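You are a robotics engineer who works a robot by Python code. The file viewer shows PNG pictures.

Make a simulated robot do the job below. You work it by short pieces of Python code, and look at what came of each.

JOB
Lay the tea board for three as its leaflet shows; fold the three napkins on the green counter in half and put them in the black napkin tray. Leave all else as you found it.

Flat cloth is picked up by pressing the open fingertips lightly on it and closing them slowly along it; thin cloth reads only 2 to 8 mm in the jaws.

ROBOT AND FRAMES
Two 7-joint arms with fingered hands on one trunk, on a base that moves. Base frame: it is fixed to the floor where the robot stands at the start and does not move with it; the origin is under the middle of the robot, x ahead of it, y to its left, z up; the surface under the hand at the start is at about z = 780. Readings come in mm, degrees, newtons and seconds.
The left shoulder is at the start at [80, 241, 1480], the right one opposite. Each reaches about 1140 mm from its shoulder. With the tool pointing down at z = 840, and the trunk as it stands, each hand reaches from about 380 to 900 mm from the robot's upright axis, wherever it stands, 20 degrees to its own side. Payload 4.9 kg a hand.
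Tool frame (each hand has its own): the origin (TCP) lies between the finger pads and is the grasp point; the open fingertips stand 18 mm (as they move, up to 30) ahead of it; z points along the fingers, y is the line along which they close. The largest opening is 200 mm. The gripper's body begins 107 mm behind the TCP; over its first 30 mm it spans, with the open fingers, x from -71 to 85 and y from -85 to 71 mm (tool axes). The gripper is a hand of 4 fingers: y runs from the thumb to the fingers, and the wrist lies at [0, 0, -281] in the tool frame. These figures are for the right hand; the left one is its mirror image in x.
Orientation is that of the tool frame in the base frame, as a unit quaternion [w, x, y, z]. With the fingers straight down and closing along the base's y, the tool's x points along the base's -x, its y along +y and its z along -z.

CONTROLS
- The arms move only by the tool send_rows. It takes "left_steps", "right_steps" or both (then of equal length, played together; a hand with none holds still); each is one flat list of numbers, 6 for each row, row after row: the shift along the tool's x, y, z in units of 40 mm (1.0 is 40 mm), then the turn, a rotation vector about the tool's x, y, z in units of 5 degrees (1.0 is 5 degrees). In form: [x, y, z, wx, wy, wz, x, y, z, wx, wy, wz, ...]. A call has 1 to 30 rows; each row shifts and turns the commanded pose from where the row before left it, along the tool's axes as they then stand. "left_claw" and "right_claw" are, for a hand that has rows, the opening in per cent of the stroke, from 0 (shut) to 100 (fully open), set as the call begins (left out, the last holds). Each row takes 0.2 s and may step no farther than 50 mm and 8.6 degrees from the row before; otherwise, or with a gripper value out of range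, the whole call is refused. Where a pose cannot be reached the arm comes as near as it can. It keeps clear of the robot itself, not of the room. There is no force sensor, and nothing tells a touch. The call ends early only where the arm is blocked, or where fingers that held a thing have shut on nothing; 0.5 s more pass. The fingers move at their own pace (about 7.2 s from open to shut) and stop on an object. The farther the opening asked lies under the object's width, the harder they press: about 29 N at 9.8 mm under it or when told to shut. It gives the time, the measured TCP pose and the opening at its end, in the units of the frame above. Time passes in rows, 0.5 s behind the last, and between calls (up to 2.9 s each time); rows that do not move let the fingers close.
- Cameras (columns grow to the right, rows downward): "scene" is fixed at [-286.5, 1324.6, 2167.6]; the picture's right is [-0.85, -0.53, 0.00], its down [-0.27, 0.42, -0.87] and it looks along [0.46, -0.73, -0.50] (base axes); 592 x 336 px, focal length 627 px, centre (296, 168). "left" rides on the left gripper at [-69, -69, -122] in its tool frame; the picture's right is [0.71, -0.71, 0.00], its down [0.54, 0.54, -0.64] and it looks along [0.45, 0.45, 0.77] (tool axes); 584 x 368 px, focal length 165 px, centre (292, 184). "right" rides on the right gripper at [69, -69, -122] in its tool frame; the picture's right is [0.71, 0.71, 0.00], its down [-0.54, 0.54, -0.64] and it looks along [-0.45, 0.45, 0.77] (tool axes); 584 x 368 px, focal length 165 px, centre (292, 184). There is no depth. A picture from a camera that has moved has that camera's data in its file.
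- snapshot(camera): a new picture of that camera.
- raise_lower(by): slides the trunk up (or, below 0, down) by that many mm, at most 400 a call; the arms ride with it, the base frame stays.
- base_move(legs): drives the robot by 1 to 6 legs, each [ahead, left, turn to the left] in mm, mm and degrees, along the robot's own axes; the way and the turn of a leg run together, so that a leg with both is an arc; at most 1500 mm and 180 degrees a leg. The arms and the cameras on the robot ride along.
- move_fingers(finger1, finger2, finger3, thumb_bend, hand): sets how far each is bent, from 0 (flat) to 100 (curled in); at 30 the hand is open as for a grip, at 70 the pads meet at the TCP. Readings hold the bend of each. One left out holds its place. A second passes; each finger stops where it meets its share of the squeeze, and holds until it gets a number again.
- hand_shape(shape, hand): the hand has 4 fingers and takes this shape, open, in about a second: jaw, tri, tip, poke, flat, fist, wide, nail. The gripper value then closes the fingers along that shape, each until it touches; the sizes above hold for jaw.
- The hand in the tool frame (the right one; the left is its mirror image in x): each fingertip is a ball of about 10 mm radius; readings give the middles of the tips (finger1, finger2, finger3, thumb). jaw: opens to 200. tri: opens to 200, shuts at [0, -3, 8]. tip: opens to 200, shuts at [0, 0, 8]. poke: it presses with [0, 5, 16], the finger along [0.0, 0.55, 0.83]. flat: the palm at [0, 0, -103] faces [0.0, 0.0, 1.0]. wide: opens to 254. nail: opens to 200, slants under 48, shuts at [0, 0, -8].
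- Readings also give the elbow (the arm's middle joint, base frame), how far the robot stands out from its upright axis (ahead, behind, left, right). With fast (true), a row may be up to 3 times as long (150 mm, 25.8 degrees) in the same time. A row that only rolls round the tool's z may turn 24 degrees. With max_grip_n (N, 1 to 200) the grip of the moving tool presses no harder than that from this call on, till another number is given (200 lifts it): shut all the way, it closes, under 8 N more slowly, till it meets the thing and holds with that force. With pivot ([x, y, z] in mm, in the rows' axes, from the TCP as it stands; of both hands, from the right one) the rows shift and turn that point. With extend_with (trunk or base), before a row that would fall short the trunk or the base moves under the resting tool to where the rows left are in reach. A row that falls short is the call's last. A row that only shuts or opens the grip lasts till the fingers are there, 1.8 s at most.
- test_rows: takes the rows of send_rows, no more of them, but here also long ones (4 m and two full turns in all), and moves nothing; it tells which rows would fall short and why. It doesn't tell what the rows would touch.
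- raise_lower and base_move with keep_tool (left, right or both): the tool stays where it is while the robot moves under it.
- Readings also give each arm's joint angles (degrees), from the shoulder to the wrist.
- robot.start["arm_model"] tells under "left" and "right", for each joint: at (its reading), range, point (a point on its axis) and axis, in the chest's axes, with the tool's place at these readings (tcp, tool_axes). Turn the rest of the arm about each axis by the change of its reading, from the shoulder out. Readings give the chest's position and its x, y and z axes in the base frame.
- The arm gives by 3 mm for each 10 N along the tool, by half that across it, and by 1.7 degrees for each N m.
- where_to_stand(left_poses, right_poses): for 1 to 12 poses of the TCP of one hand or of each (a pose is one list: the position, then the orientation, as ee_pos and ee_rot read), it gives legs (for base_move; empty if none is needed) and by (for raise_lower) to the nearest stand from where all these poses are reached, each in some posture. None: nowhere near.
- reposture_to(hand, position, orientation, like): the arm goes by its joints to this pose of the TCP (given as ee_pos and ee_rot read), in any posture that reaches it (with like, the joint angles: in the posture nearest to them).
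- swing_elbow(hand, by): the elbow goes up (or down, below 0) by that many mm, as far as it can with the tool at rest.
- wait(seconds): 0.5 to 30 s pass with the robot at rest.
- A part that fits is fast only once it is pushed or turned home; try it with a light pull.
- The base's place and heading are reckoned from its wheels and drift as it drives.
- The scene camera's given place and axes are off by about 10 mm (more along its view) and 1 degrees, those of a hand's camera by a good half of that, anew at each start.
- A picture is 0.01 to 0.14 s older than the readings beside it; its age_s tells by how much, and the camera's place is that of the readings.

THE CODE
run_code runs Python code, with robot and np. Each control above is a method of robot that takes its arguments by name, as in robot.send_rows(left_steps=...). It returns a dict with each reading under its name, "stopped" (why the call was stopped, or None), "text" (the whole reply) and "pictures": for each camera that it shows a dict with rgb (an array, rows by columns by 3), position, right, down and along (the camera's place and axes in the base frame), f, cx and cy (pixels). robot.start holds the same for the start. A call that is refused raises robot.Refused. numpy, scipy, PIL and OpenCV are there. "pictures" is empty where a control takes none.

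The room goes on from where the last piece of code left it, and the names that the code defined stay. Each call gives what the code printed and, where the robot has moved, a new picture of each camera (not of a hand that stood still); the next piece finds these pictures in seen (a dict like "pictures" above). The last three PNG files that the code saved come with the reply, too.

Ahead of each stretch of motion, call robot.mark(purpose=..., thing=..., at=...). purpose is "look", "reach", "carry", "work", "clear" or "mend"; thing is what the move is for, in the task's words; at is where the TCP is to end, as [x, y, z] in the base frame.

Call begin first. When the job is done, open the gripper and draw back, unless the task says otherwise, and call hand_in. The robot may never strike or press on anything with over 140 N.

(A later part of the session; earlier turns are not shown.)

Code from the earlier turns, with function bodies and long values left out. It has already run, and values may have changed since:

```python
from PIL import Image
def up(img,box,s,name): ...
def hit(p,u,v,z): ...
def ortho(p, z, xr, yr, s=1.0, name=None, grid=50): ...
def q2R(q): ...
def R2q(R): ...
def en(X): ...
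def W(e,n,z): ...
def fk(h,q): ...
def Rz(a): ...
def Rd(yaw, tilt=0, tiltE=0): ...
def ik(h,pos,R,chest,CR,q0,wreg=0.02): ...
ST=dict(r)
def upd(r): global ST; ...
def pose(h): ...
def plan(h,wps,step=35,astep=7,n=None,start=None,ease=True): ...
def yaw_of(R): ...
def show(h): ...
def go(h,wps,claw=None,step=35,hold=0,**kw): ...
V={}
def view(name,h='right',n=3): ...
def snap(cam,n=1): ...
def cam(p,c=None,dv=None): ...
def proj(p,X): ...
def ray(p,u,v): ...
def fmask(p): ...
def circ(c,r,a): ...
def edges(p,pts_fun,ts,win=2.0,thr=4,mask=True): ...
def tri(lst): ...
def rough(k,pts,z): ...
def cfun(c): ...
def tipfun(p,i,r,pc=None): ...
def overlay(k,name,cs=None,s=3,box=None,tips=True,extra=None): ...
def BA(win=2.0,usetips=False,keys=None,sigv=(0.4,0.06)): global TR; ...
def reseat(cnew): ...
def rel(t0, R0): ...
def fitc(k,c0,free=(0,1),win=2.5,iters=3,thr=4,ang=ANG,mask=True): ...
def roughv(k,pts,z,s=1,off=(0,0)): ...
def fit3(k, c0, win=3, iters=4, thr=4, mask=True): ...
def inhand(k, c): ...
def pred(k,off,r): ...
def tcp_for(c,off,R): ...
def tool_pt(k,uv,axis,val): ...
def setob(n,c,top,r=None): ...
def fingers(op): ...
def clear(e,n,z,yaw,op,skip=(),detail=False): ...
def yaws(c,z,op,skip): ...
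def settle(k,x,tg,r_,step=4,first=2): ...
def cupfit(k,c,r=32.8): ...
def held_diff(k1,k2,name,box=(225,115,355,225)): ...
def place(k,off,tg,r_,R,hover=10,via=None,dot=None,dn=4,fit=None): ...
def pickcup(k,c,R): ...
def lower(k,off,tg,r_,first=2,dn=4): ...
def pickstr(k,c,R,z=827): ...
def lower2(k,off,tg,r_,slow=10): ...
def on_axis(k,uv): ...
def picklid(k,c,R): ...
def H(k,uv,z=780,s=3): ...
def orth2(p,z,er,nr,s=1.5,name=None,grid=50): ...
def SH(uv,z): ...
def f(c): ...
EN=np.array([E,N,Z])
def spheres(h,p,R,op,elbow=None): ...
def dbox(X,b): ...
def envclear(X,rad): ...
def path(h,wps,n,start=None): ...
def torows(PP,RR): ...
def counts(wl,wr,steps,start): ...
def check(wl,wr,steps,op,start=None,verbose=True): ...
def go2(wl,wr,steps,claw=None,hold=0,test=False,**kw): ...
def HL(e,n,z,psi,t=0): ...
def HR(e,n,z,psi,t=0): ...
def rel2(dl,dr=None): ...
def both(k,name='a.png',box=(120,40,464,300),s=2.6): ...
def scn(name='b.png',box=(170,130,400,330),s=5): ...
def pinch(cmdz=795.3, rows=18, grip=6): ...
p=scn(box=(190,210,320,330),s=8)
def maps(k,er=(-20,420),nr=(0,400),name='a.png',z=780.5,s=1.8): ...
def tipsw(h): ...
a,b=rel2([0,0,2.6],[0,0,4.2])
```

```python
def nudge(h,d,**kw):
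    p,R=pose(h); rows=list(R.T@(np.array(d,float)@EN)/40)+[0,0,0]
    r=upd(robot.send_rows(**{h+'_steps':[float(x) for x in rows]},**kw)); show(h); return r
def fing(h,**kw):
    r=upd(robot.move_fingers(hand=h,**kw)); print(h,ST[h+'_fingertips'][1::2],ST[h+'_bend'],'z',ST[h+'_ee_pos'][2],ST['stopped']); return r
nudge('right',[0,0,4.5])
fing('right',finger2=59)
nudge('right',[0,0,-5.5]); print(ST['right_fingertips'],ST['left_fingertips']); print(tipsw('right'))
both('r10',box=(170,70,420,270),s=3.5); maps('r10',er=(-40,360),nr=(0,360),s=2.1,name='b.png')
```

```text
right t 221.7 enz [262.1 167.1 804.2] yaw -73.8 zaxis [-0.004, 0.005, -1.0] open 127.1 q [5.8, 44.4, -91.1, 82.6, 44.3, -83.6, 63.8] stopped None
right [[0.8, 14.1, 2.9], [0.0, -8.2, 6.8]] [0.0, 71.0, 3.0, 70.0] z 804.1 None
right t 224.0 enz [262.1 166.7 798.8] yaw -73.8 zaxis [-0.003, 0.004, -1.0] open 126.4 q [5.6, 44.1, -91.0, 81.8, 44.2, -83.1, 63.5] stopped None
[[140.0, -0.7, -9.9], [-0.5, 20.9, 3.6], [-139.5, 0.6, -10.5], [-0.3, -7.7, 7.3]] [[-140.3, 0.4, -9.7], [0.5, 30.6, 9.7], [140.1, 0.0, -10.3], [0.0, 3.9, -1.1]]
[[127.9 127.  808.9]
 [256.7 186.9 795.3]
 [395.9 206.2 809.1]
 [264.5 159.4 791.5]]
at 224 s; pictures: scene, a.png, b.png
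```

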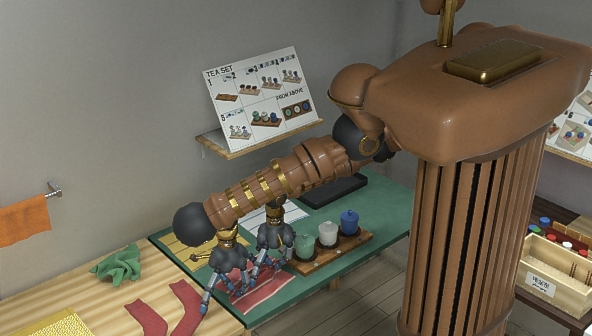

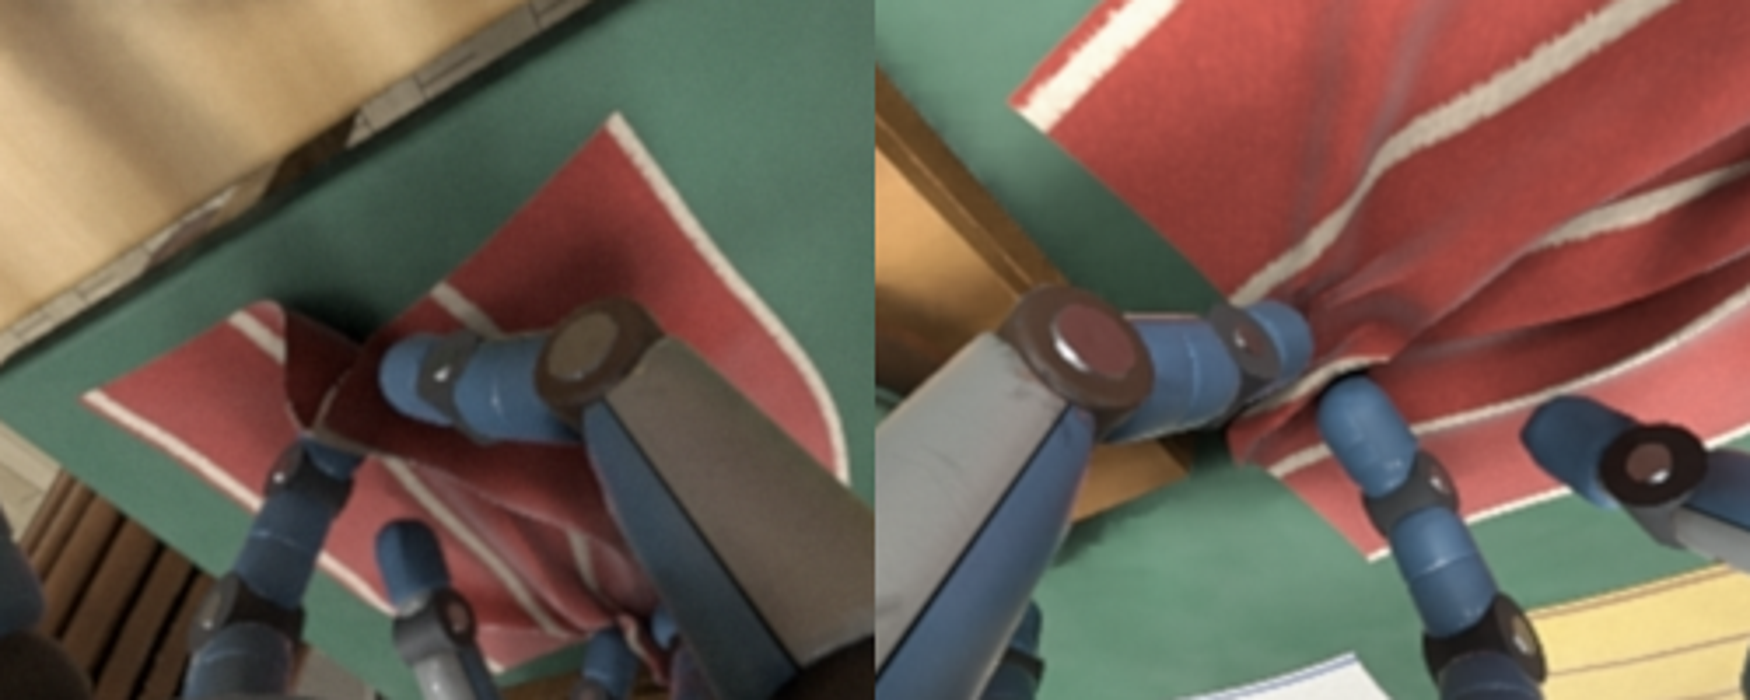

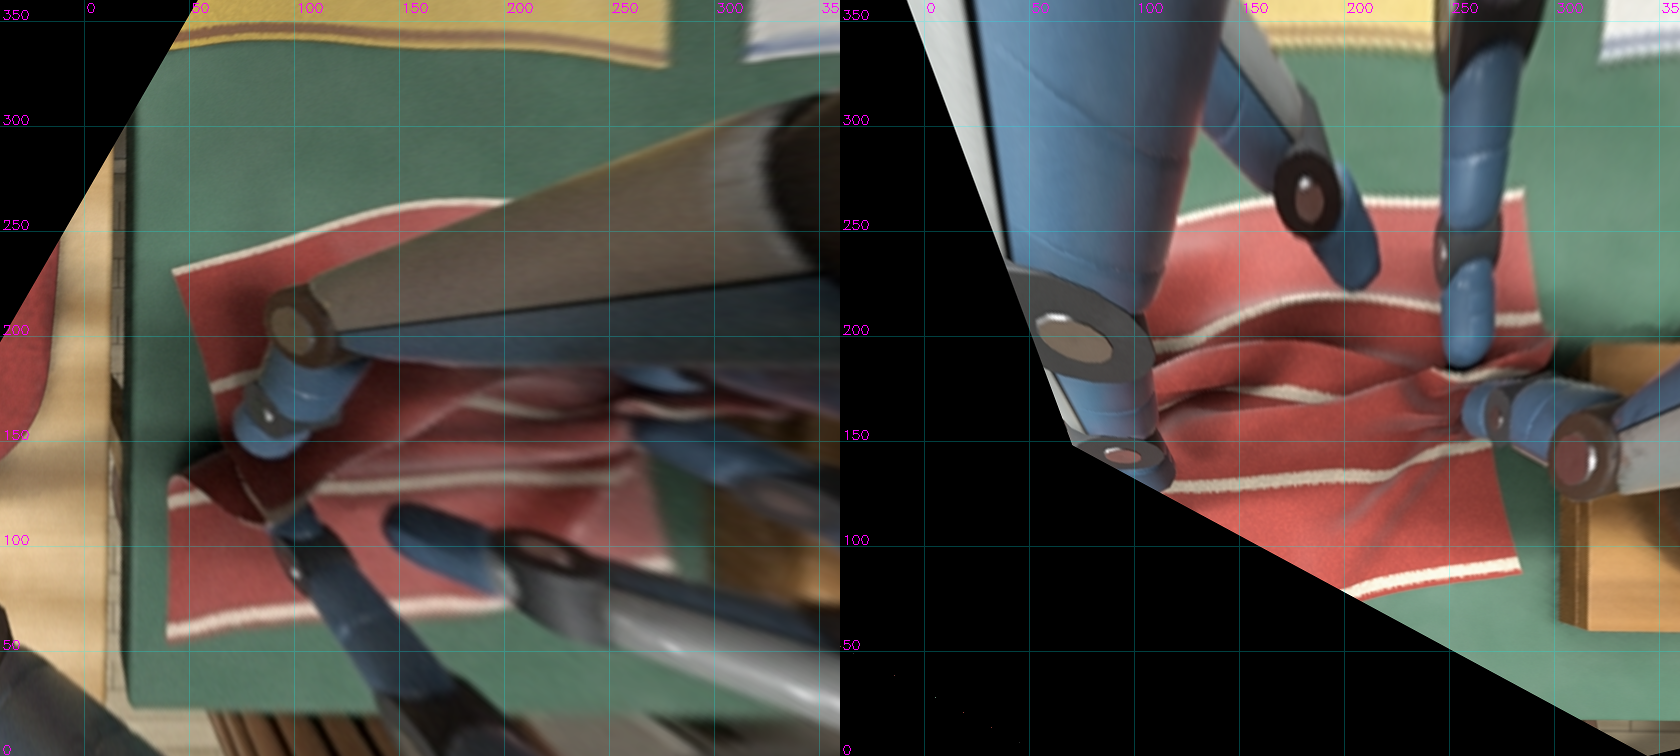

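```python
fing('right',finger2=76,thumb_bend=77)
robot.mark(purpose='work',thing='red napkin: lift it by its middle line so that it folds',at=W(262,167,830).tolist())
a,b=rel2([0,0,4.5],[0,0,3.5])
r=go2([a],[b],[1.5],hold=4,max_grip_n=15); print(ST['left_fingertips'],ST['right_fingertips'],ST['left_bend'],ST['right_bend'])
both('r11',box=(200,100,380,250),s=4.8); overlay('r11L','b.png',cs=[],s=8,box=(220,130,360,250))
```

```text
right [[0.6, 21.3, 8.3], [-0.1, 2.0, -0.4]] [0.0, 66.0, 3.0, 76.0] z 799.1 None
left t 227.3 enz [ 70.2 169.2 801.6] yaw 105.8 zaxis [0.001, -0.003, -1.0] open 125.6 q [69.3, 69.7, -128.6, 105.4, 56.0, -61.8, -112.5] stopped None
right t 227.3 enz [261.7 166.8 802. ] yaw -73.7 zaxis [-0.003, 0.004, -1.0] open 125.6 q [5.8, 44.2, -91.0, 82.5, 44.1, -83.5, 63.7] stopped None
[[-140.3, 0.4, -9.7], [1.4, 28.0, 9.2], [140.1, 0.0, -10.3], [-0.6, 5.7, -1.8]] [[140.0, -0.7, -9.9], [0.8, 18.8, 9.1], [-139.5, 0.6, -10.5], [0.0, 0.5, -0.2]] [1.0, 62.0, 1.0, 77.0] [0.0, 67.0, 3.0, 74.0]
at 227 s; pictures: scene, right, a.png, b.png
```

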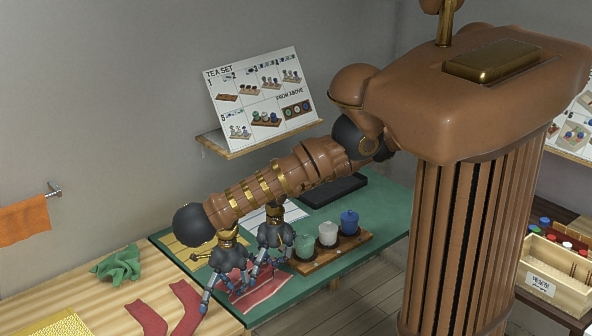

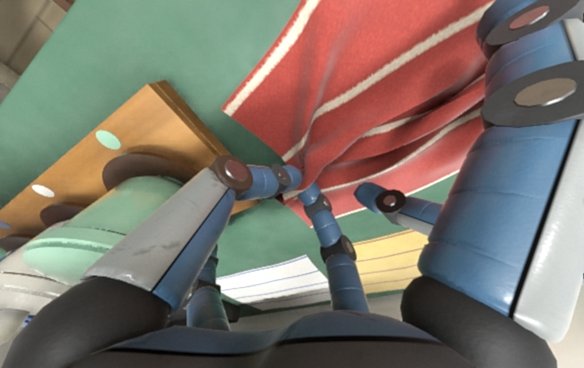

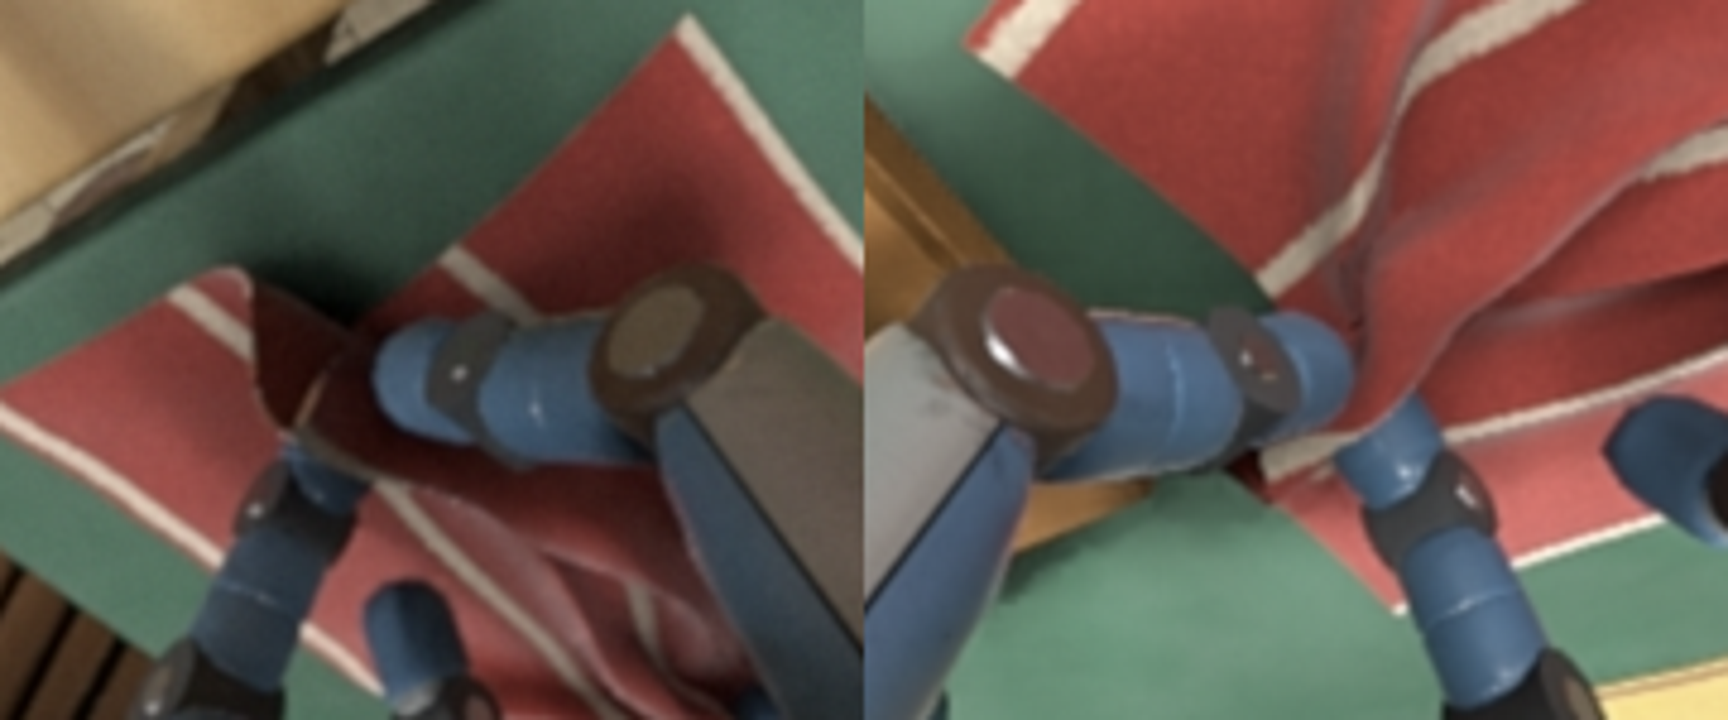

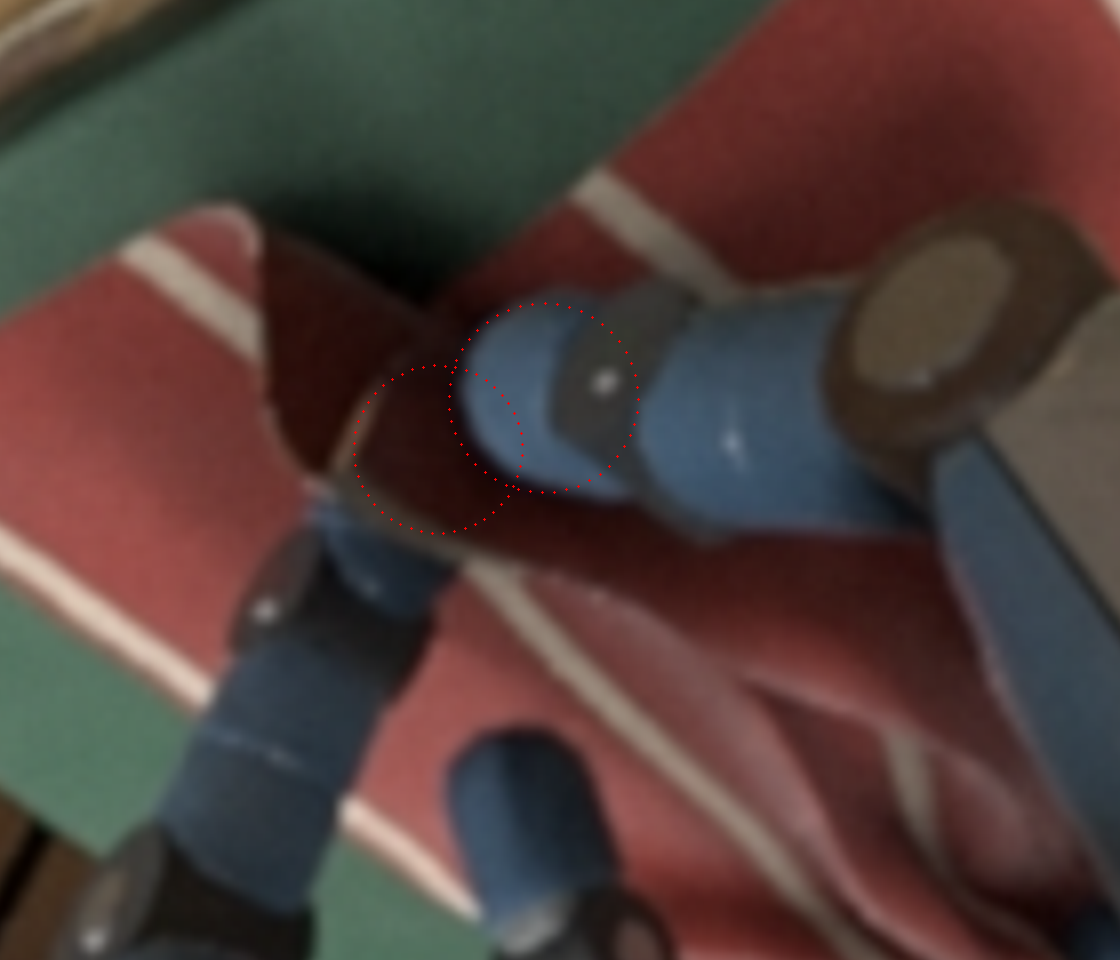

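```python
a,b=rel2([0,3,15],[0,-1,15]); a2,b2=rel2([0,18,65],[0,2,65])
r=go2([a,a2],[b,b2],[4,10]); print(ST['left_fingertips'],ST['right_fingertips'],ST['left_bend'],ST['right_bend'])
both('r12'); p=scn(box=(190,200,320,330),s=8)
```

```text
left t 229.8 enz [ 69.8 186.8 866.7] yaw 105.8 zaxis [0.001, -0.003, -1.0] open 125.6 q [69.1, 74.5, -124.0, 110.3, 61.1, -65.6, -112.1] stopped None
right t 229.8 enz [261.6 169.  866.8] yaw -73.7 zaxis [-0.004, 0.005, -1.0] open 125.6 q [7.2, 47.5, -89.7, 89.7, 47.1, -89.6, 66.4] stopped None
[[-140.3, 0.4, -9.7], [1.4, 28.0, 9.2], [140.1, 0.0, -10.3], [-0.6, 5.7, -1.8]] [[140.0, -0.7, -9.9], [0.8, 18.8, 9.1], [-139.5, 0.6, -10.5], [0.0, 0.5, -0.2]] [1.0, 62.0, 0.0, 77.0] [0.0, 67.0, 3.0, 74.0]
at 230 s; pictures: scene, right, left, a.png, b.png
```

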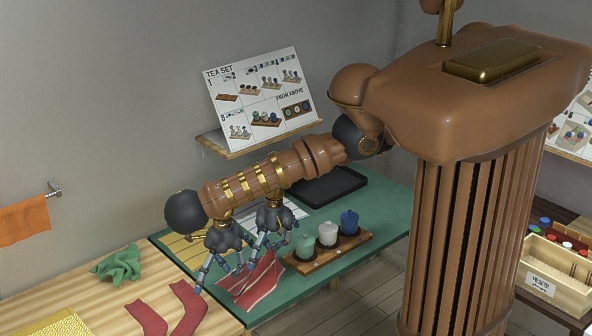

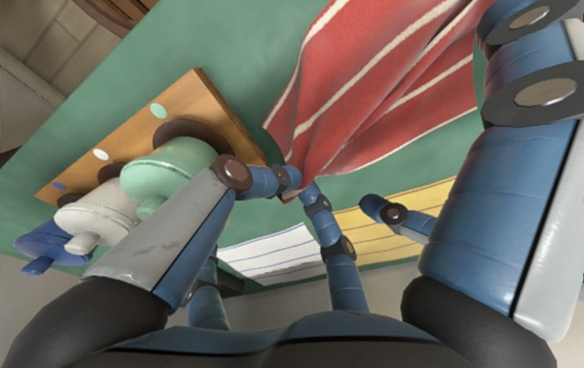

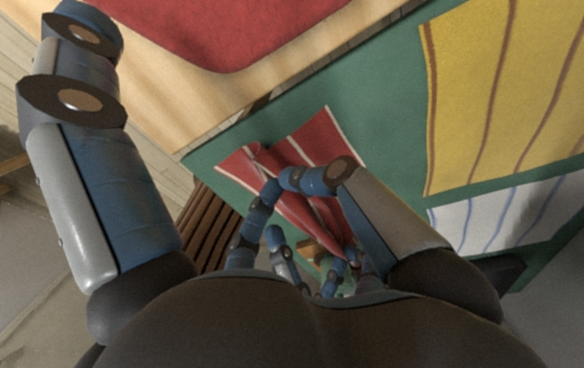

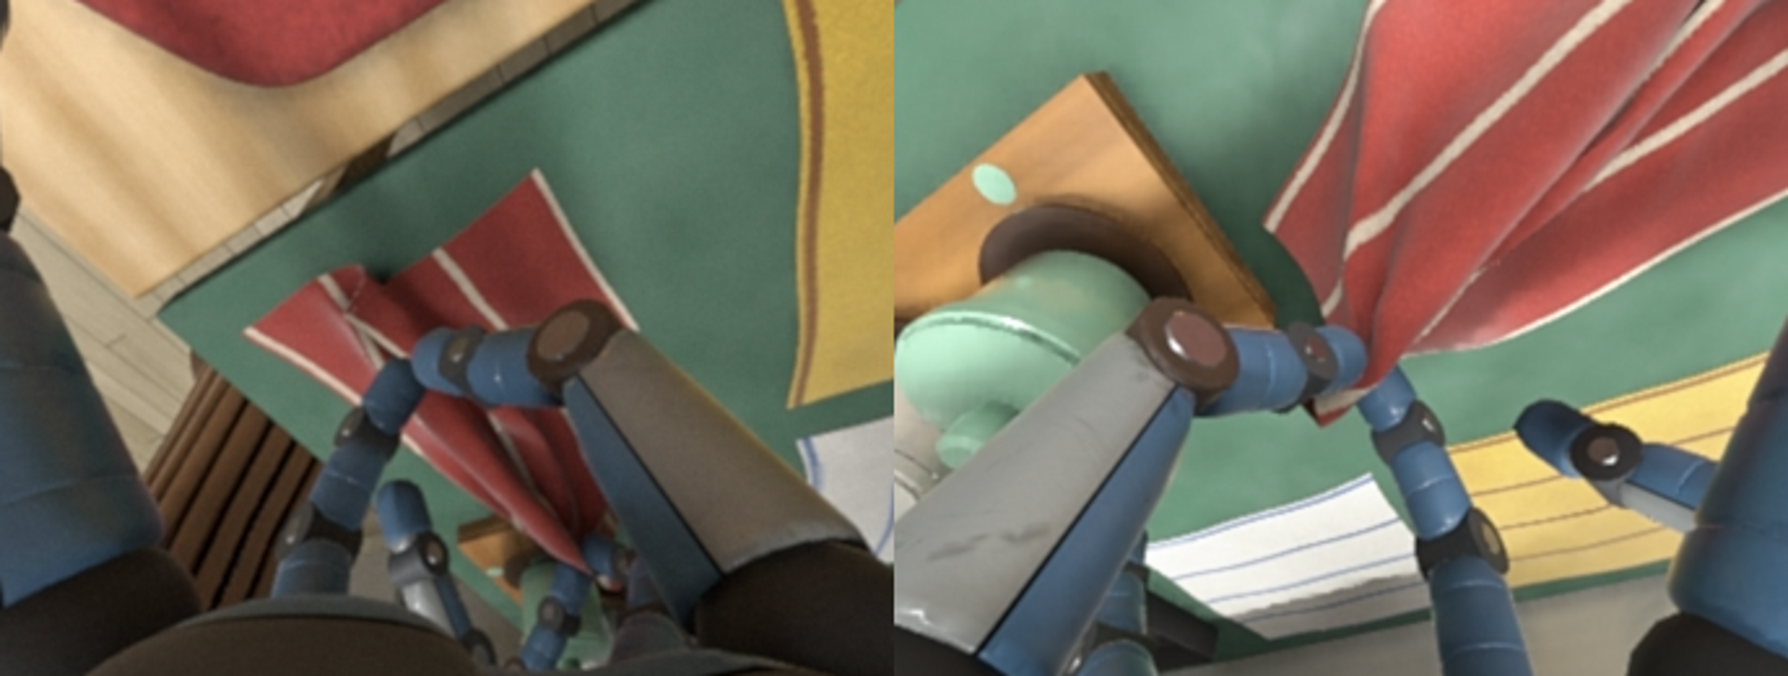

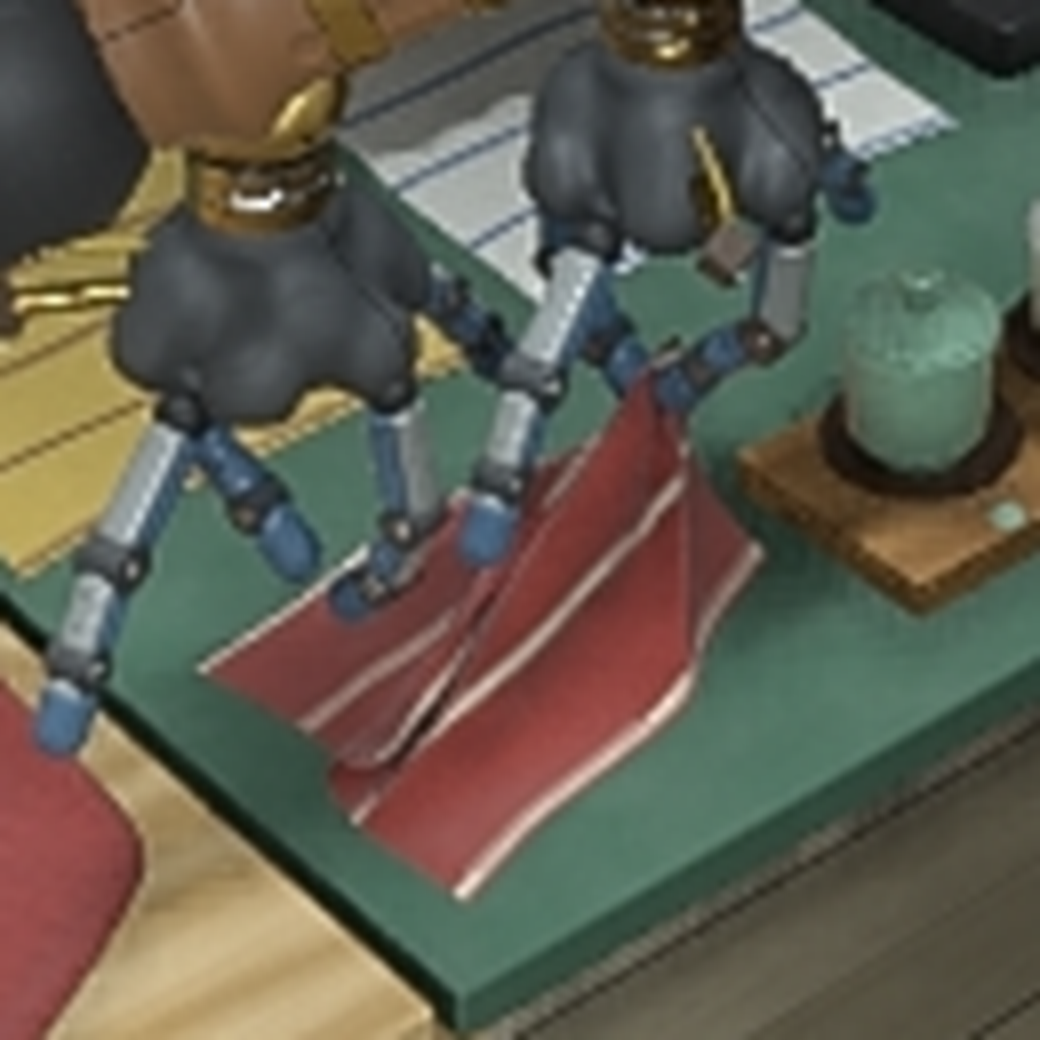

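```python
maps('r12',er=(-40,360),nr=(0,360),s=2.1,name='a.png')
orth2(cam(p),780.5,(-120,400),(0,400),2.2,'b.png')
up(V['r12L']['rgb'],(190,90,400,290),6,'c.png')
```

```text
at 230 s; pictures: a.png, b.png, c.png
```

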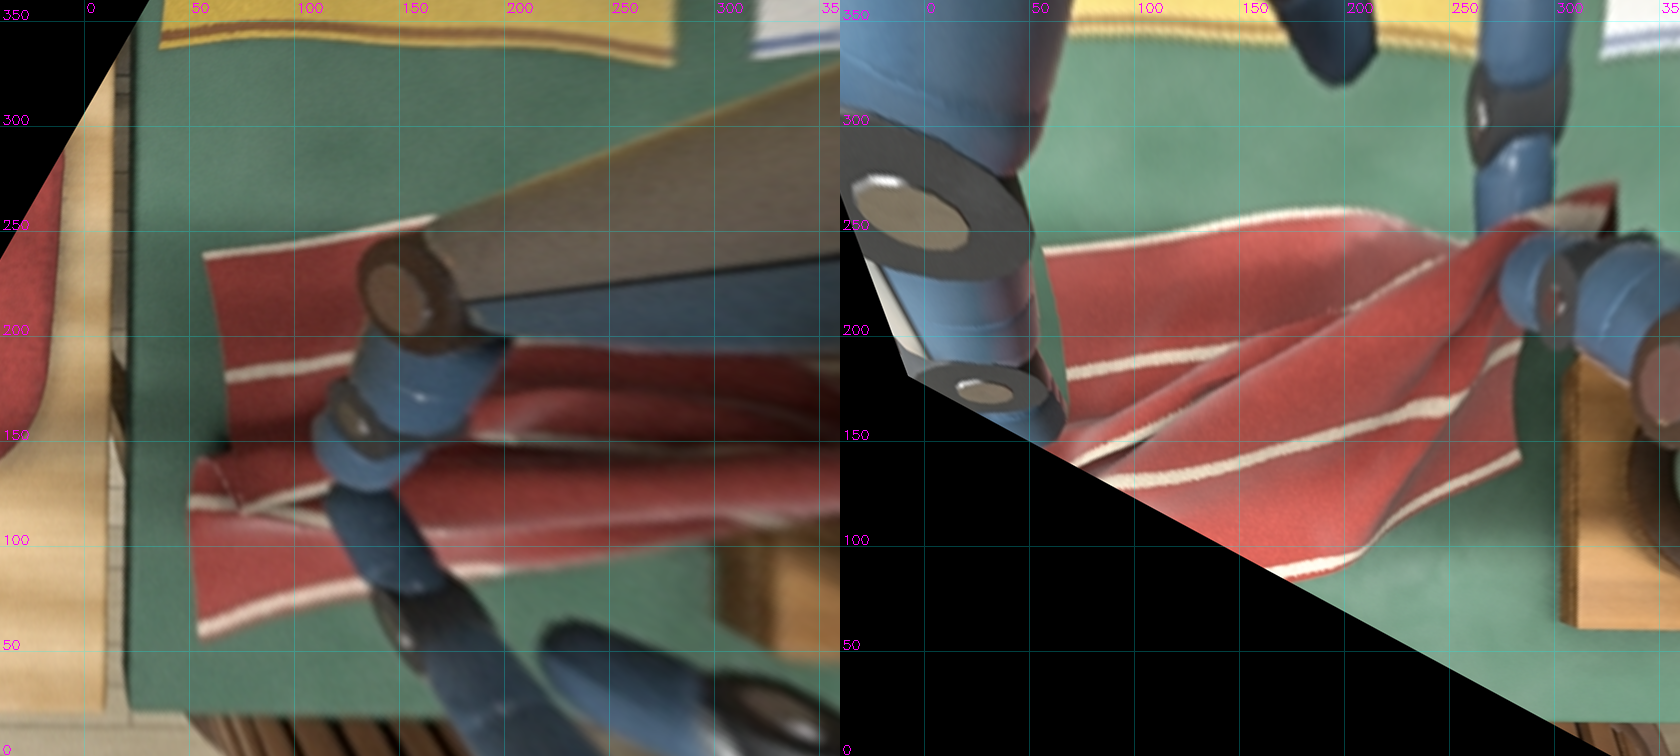

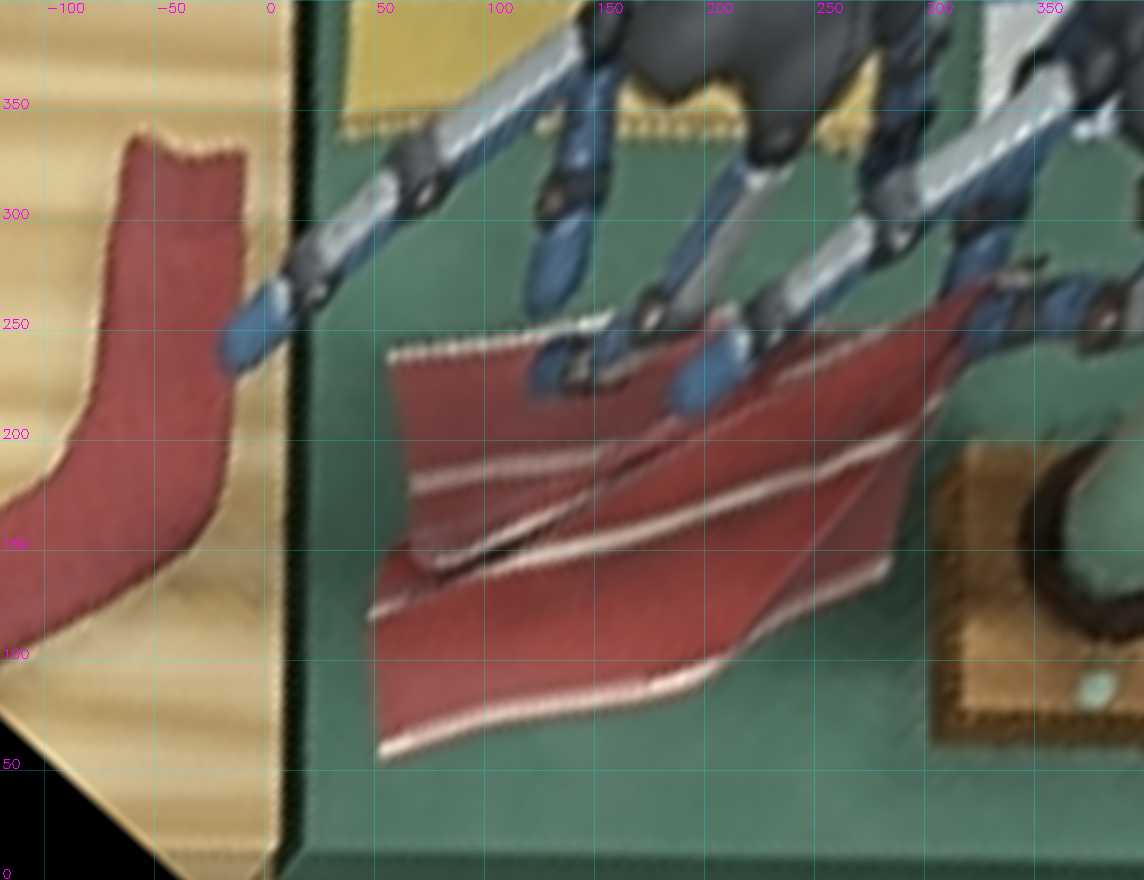

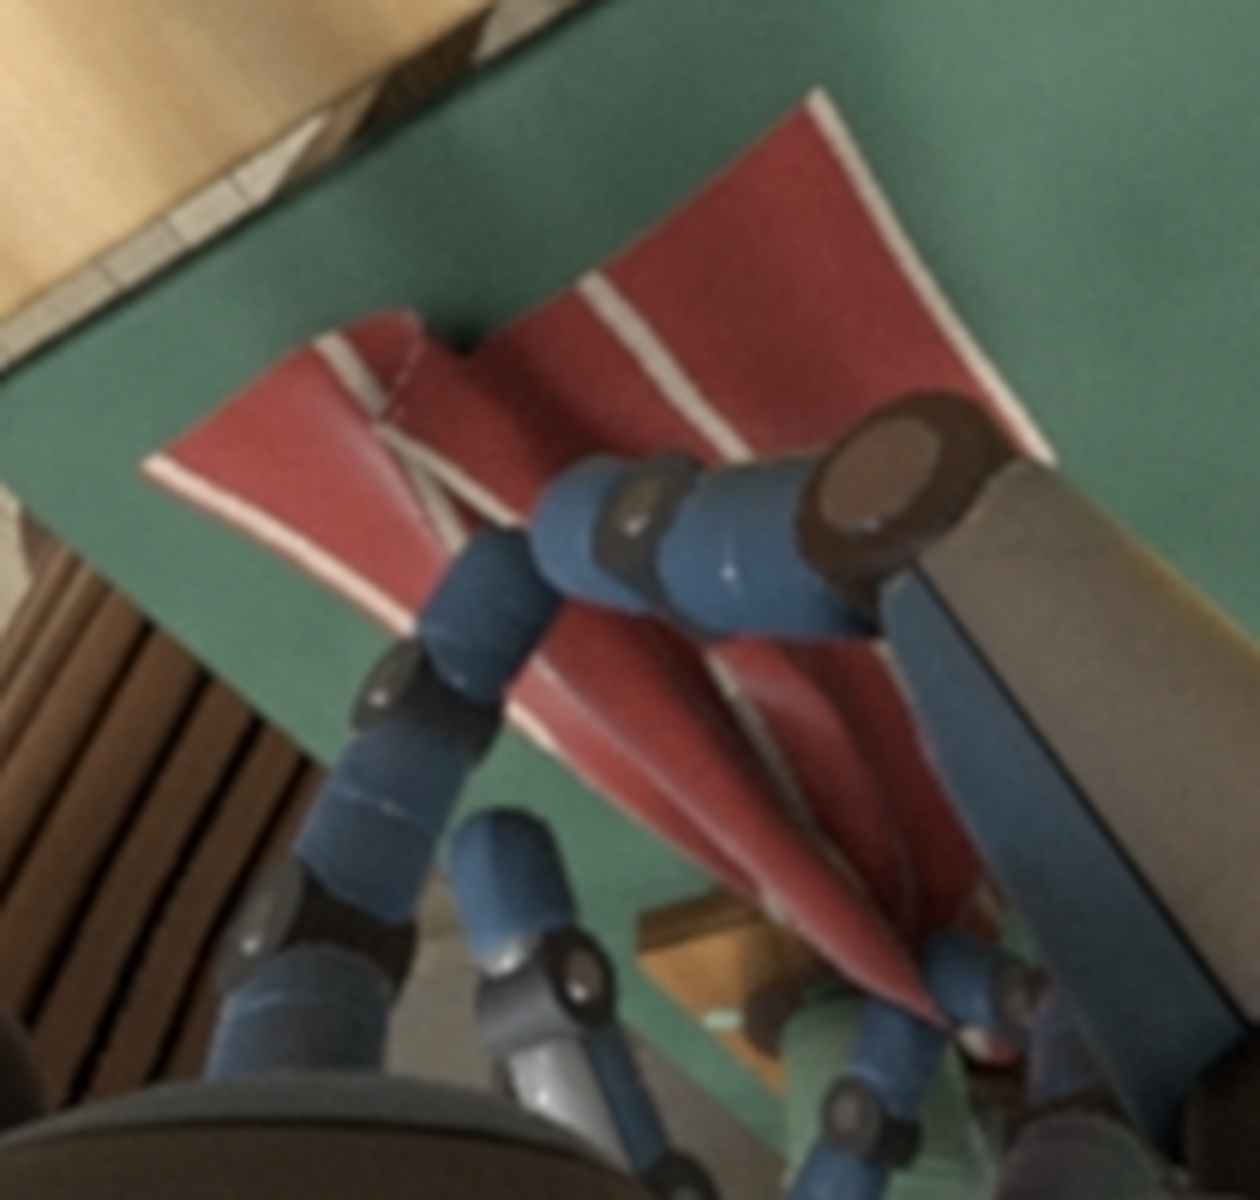

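```python
pr=pose('right')
wl=[HL(82,153,835,16),HL(83,152,808,16),HL(83,152,798.5,16)]
_=check(wl,[pr]*3,[10,10,10],56)
robot.mark(purpose='mend',thing='red napkin: pinch its left end anew',at=wl[-1][0].tolist())
r=go('left',[(wl[0][0],wl[0][1],6)],claw=28,max_grip_n=12,hold=2); print(ST['left_fingertips'],ST['left_shape'])
both('r13')
```

```text
rows [5, 3, 1] {'hands': (-10.8, 9), ('left', 'sock'): (9.0, 9)} {'left': [69.0, 69.0, -130.0, 107.0, 54.0, -63.0, -109.0], 'right': [8.0, 47.0, -90.0, 90.0, 47.0, -89.0, 66.0]}
left t 231.9 enz [ 82.2 152.8 835.1] yaw 105.8 zaxis [0.001, -0.003, -1.0] open 56.2 q [70.6, 71.9, -128.1, 111.7, 55.7, -64.5, -109.1] stopped None
[[-145.9, 0.4, -12.9], [-0.1, 38.3, 7.5], [145.8, 0.2, -12.5], [0.7, -37.6, 8.0]] tip
at 232 s; pictures: scene, left, a.png
```

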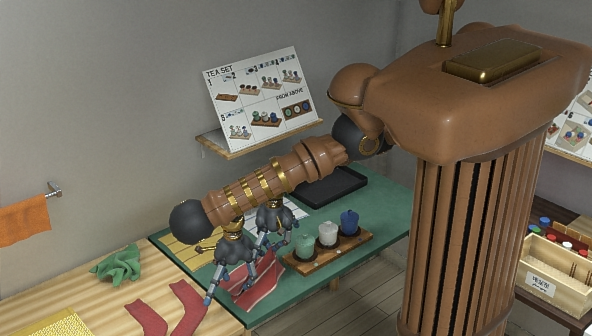

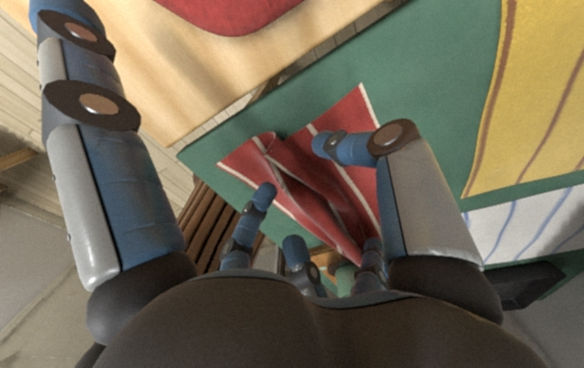

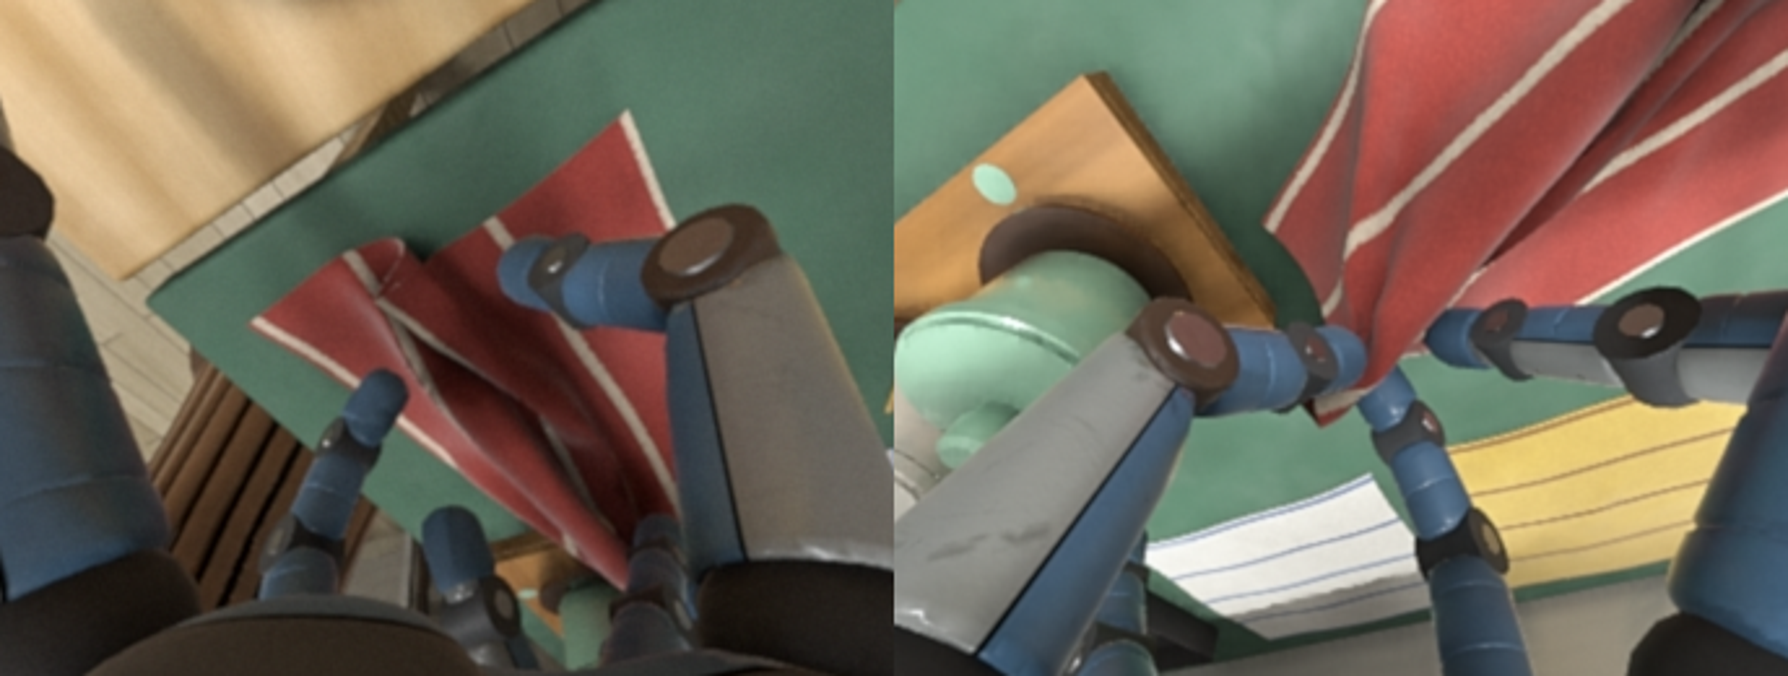

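```python
show('left');show('right')
print({k:v for k,v in ST.items() if k not in('pictures','text')})
both('s0','b.png',None,2) if False else None
```

```text
left t 231.9 enz [ 82.2 152.8 835.1] yaw 105.8 zaxis [0.001, -0.003, -1.0] open 56.2 q [70.6, 71.9, -128.1, 111.7, 55.7, -64.5, -109.1] stopped None
right t 231.9 enz [261.6 169.1 866.8] yaw -73.7 zaxis [-0.004, 0.005, -1.0] open 125.6 q [7.1, 47.5, -89.7, 89.6, 47.1, -89.6, 66.4] stopped None
{'stopped': None, 't': 231.9, 'left_ee_pos': [733.0, 61.6, 835.1], 'left_ee_rot': [-0.001, -0.702, 0.712, 0.001], 'left_opening': 56.2, 'left_shape': 'tip', 'left_bend': [0.0, 59.0, 0.0, 59.0], 'left_fingertips': [[-145.9, 0.4, -12.9], [-0.1, 38.3, 7.5], [145.8, 0.2, -12.5], [0.7, -37.6, 8.0]], 'left_joint angles': [70.6, 71.9, -128.1, 111.7, 55.7, -64.5, -109.1], 'left_elbow': [582.0, 394.0, 1317.0], 'right_ee_pos': [697.3, -115.0, 866.8], 'right_ee_rot': [0.001, 0.709, 0.705, 0.003], 'right_opening': 125.6, 'right_shape': 'fingers', 'right_bend': [0.0, 67.0, 3.0, 74.0], 'right_fingertips': [[140.0, -0.7, -9.9], [0.8, 18.8, 9.1], [-139.5, 0.6, -10.5], [0.0, 0.5, -0.2]], 'right_joint angles': [7.1, 47.5, -89.7, 89.6, 47.1, -89.6, 66.4], 'right_elbow': [496.0, -481.0, 1178.0], 'trunk travel left (down, up)': [-498.0, 342.0], 'robot x, y, heading': [170.0, -133.6, -16.2], 'stands out': [580.0, 300.0, 710.0, 320.0], 'chest position': [173.9, -132.8, 1480.3], 'chest axes': [[0.9597, -0.2811, -0.0038], [0.2811, 0.9597, -0.0022], [0.0043, 0.0011, 1.0]], "right joints allow a turn about the tool's z of": [130.0, -250.0], 'taken': '', "left joints allow a turn about the tool's z of": [80.0, -330.0], 'stopped in row 5 (right hand)': 'the held thing left the tool; the commanded pose is now the measured one', 'stopped in row 6 (left hand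)': 'the held thing left the tool; the commanded pose is now the measured one'}
at 232 s; pictures: none, as the robot has not moved
```

```python
both('s0','a.png'); p=scn('b.png'); maps('s0',name='c.png')
```

```text
at 232 s; pictures: a.png, b.png, c.png
```

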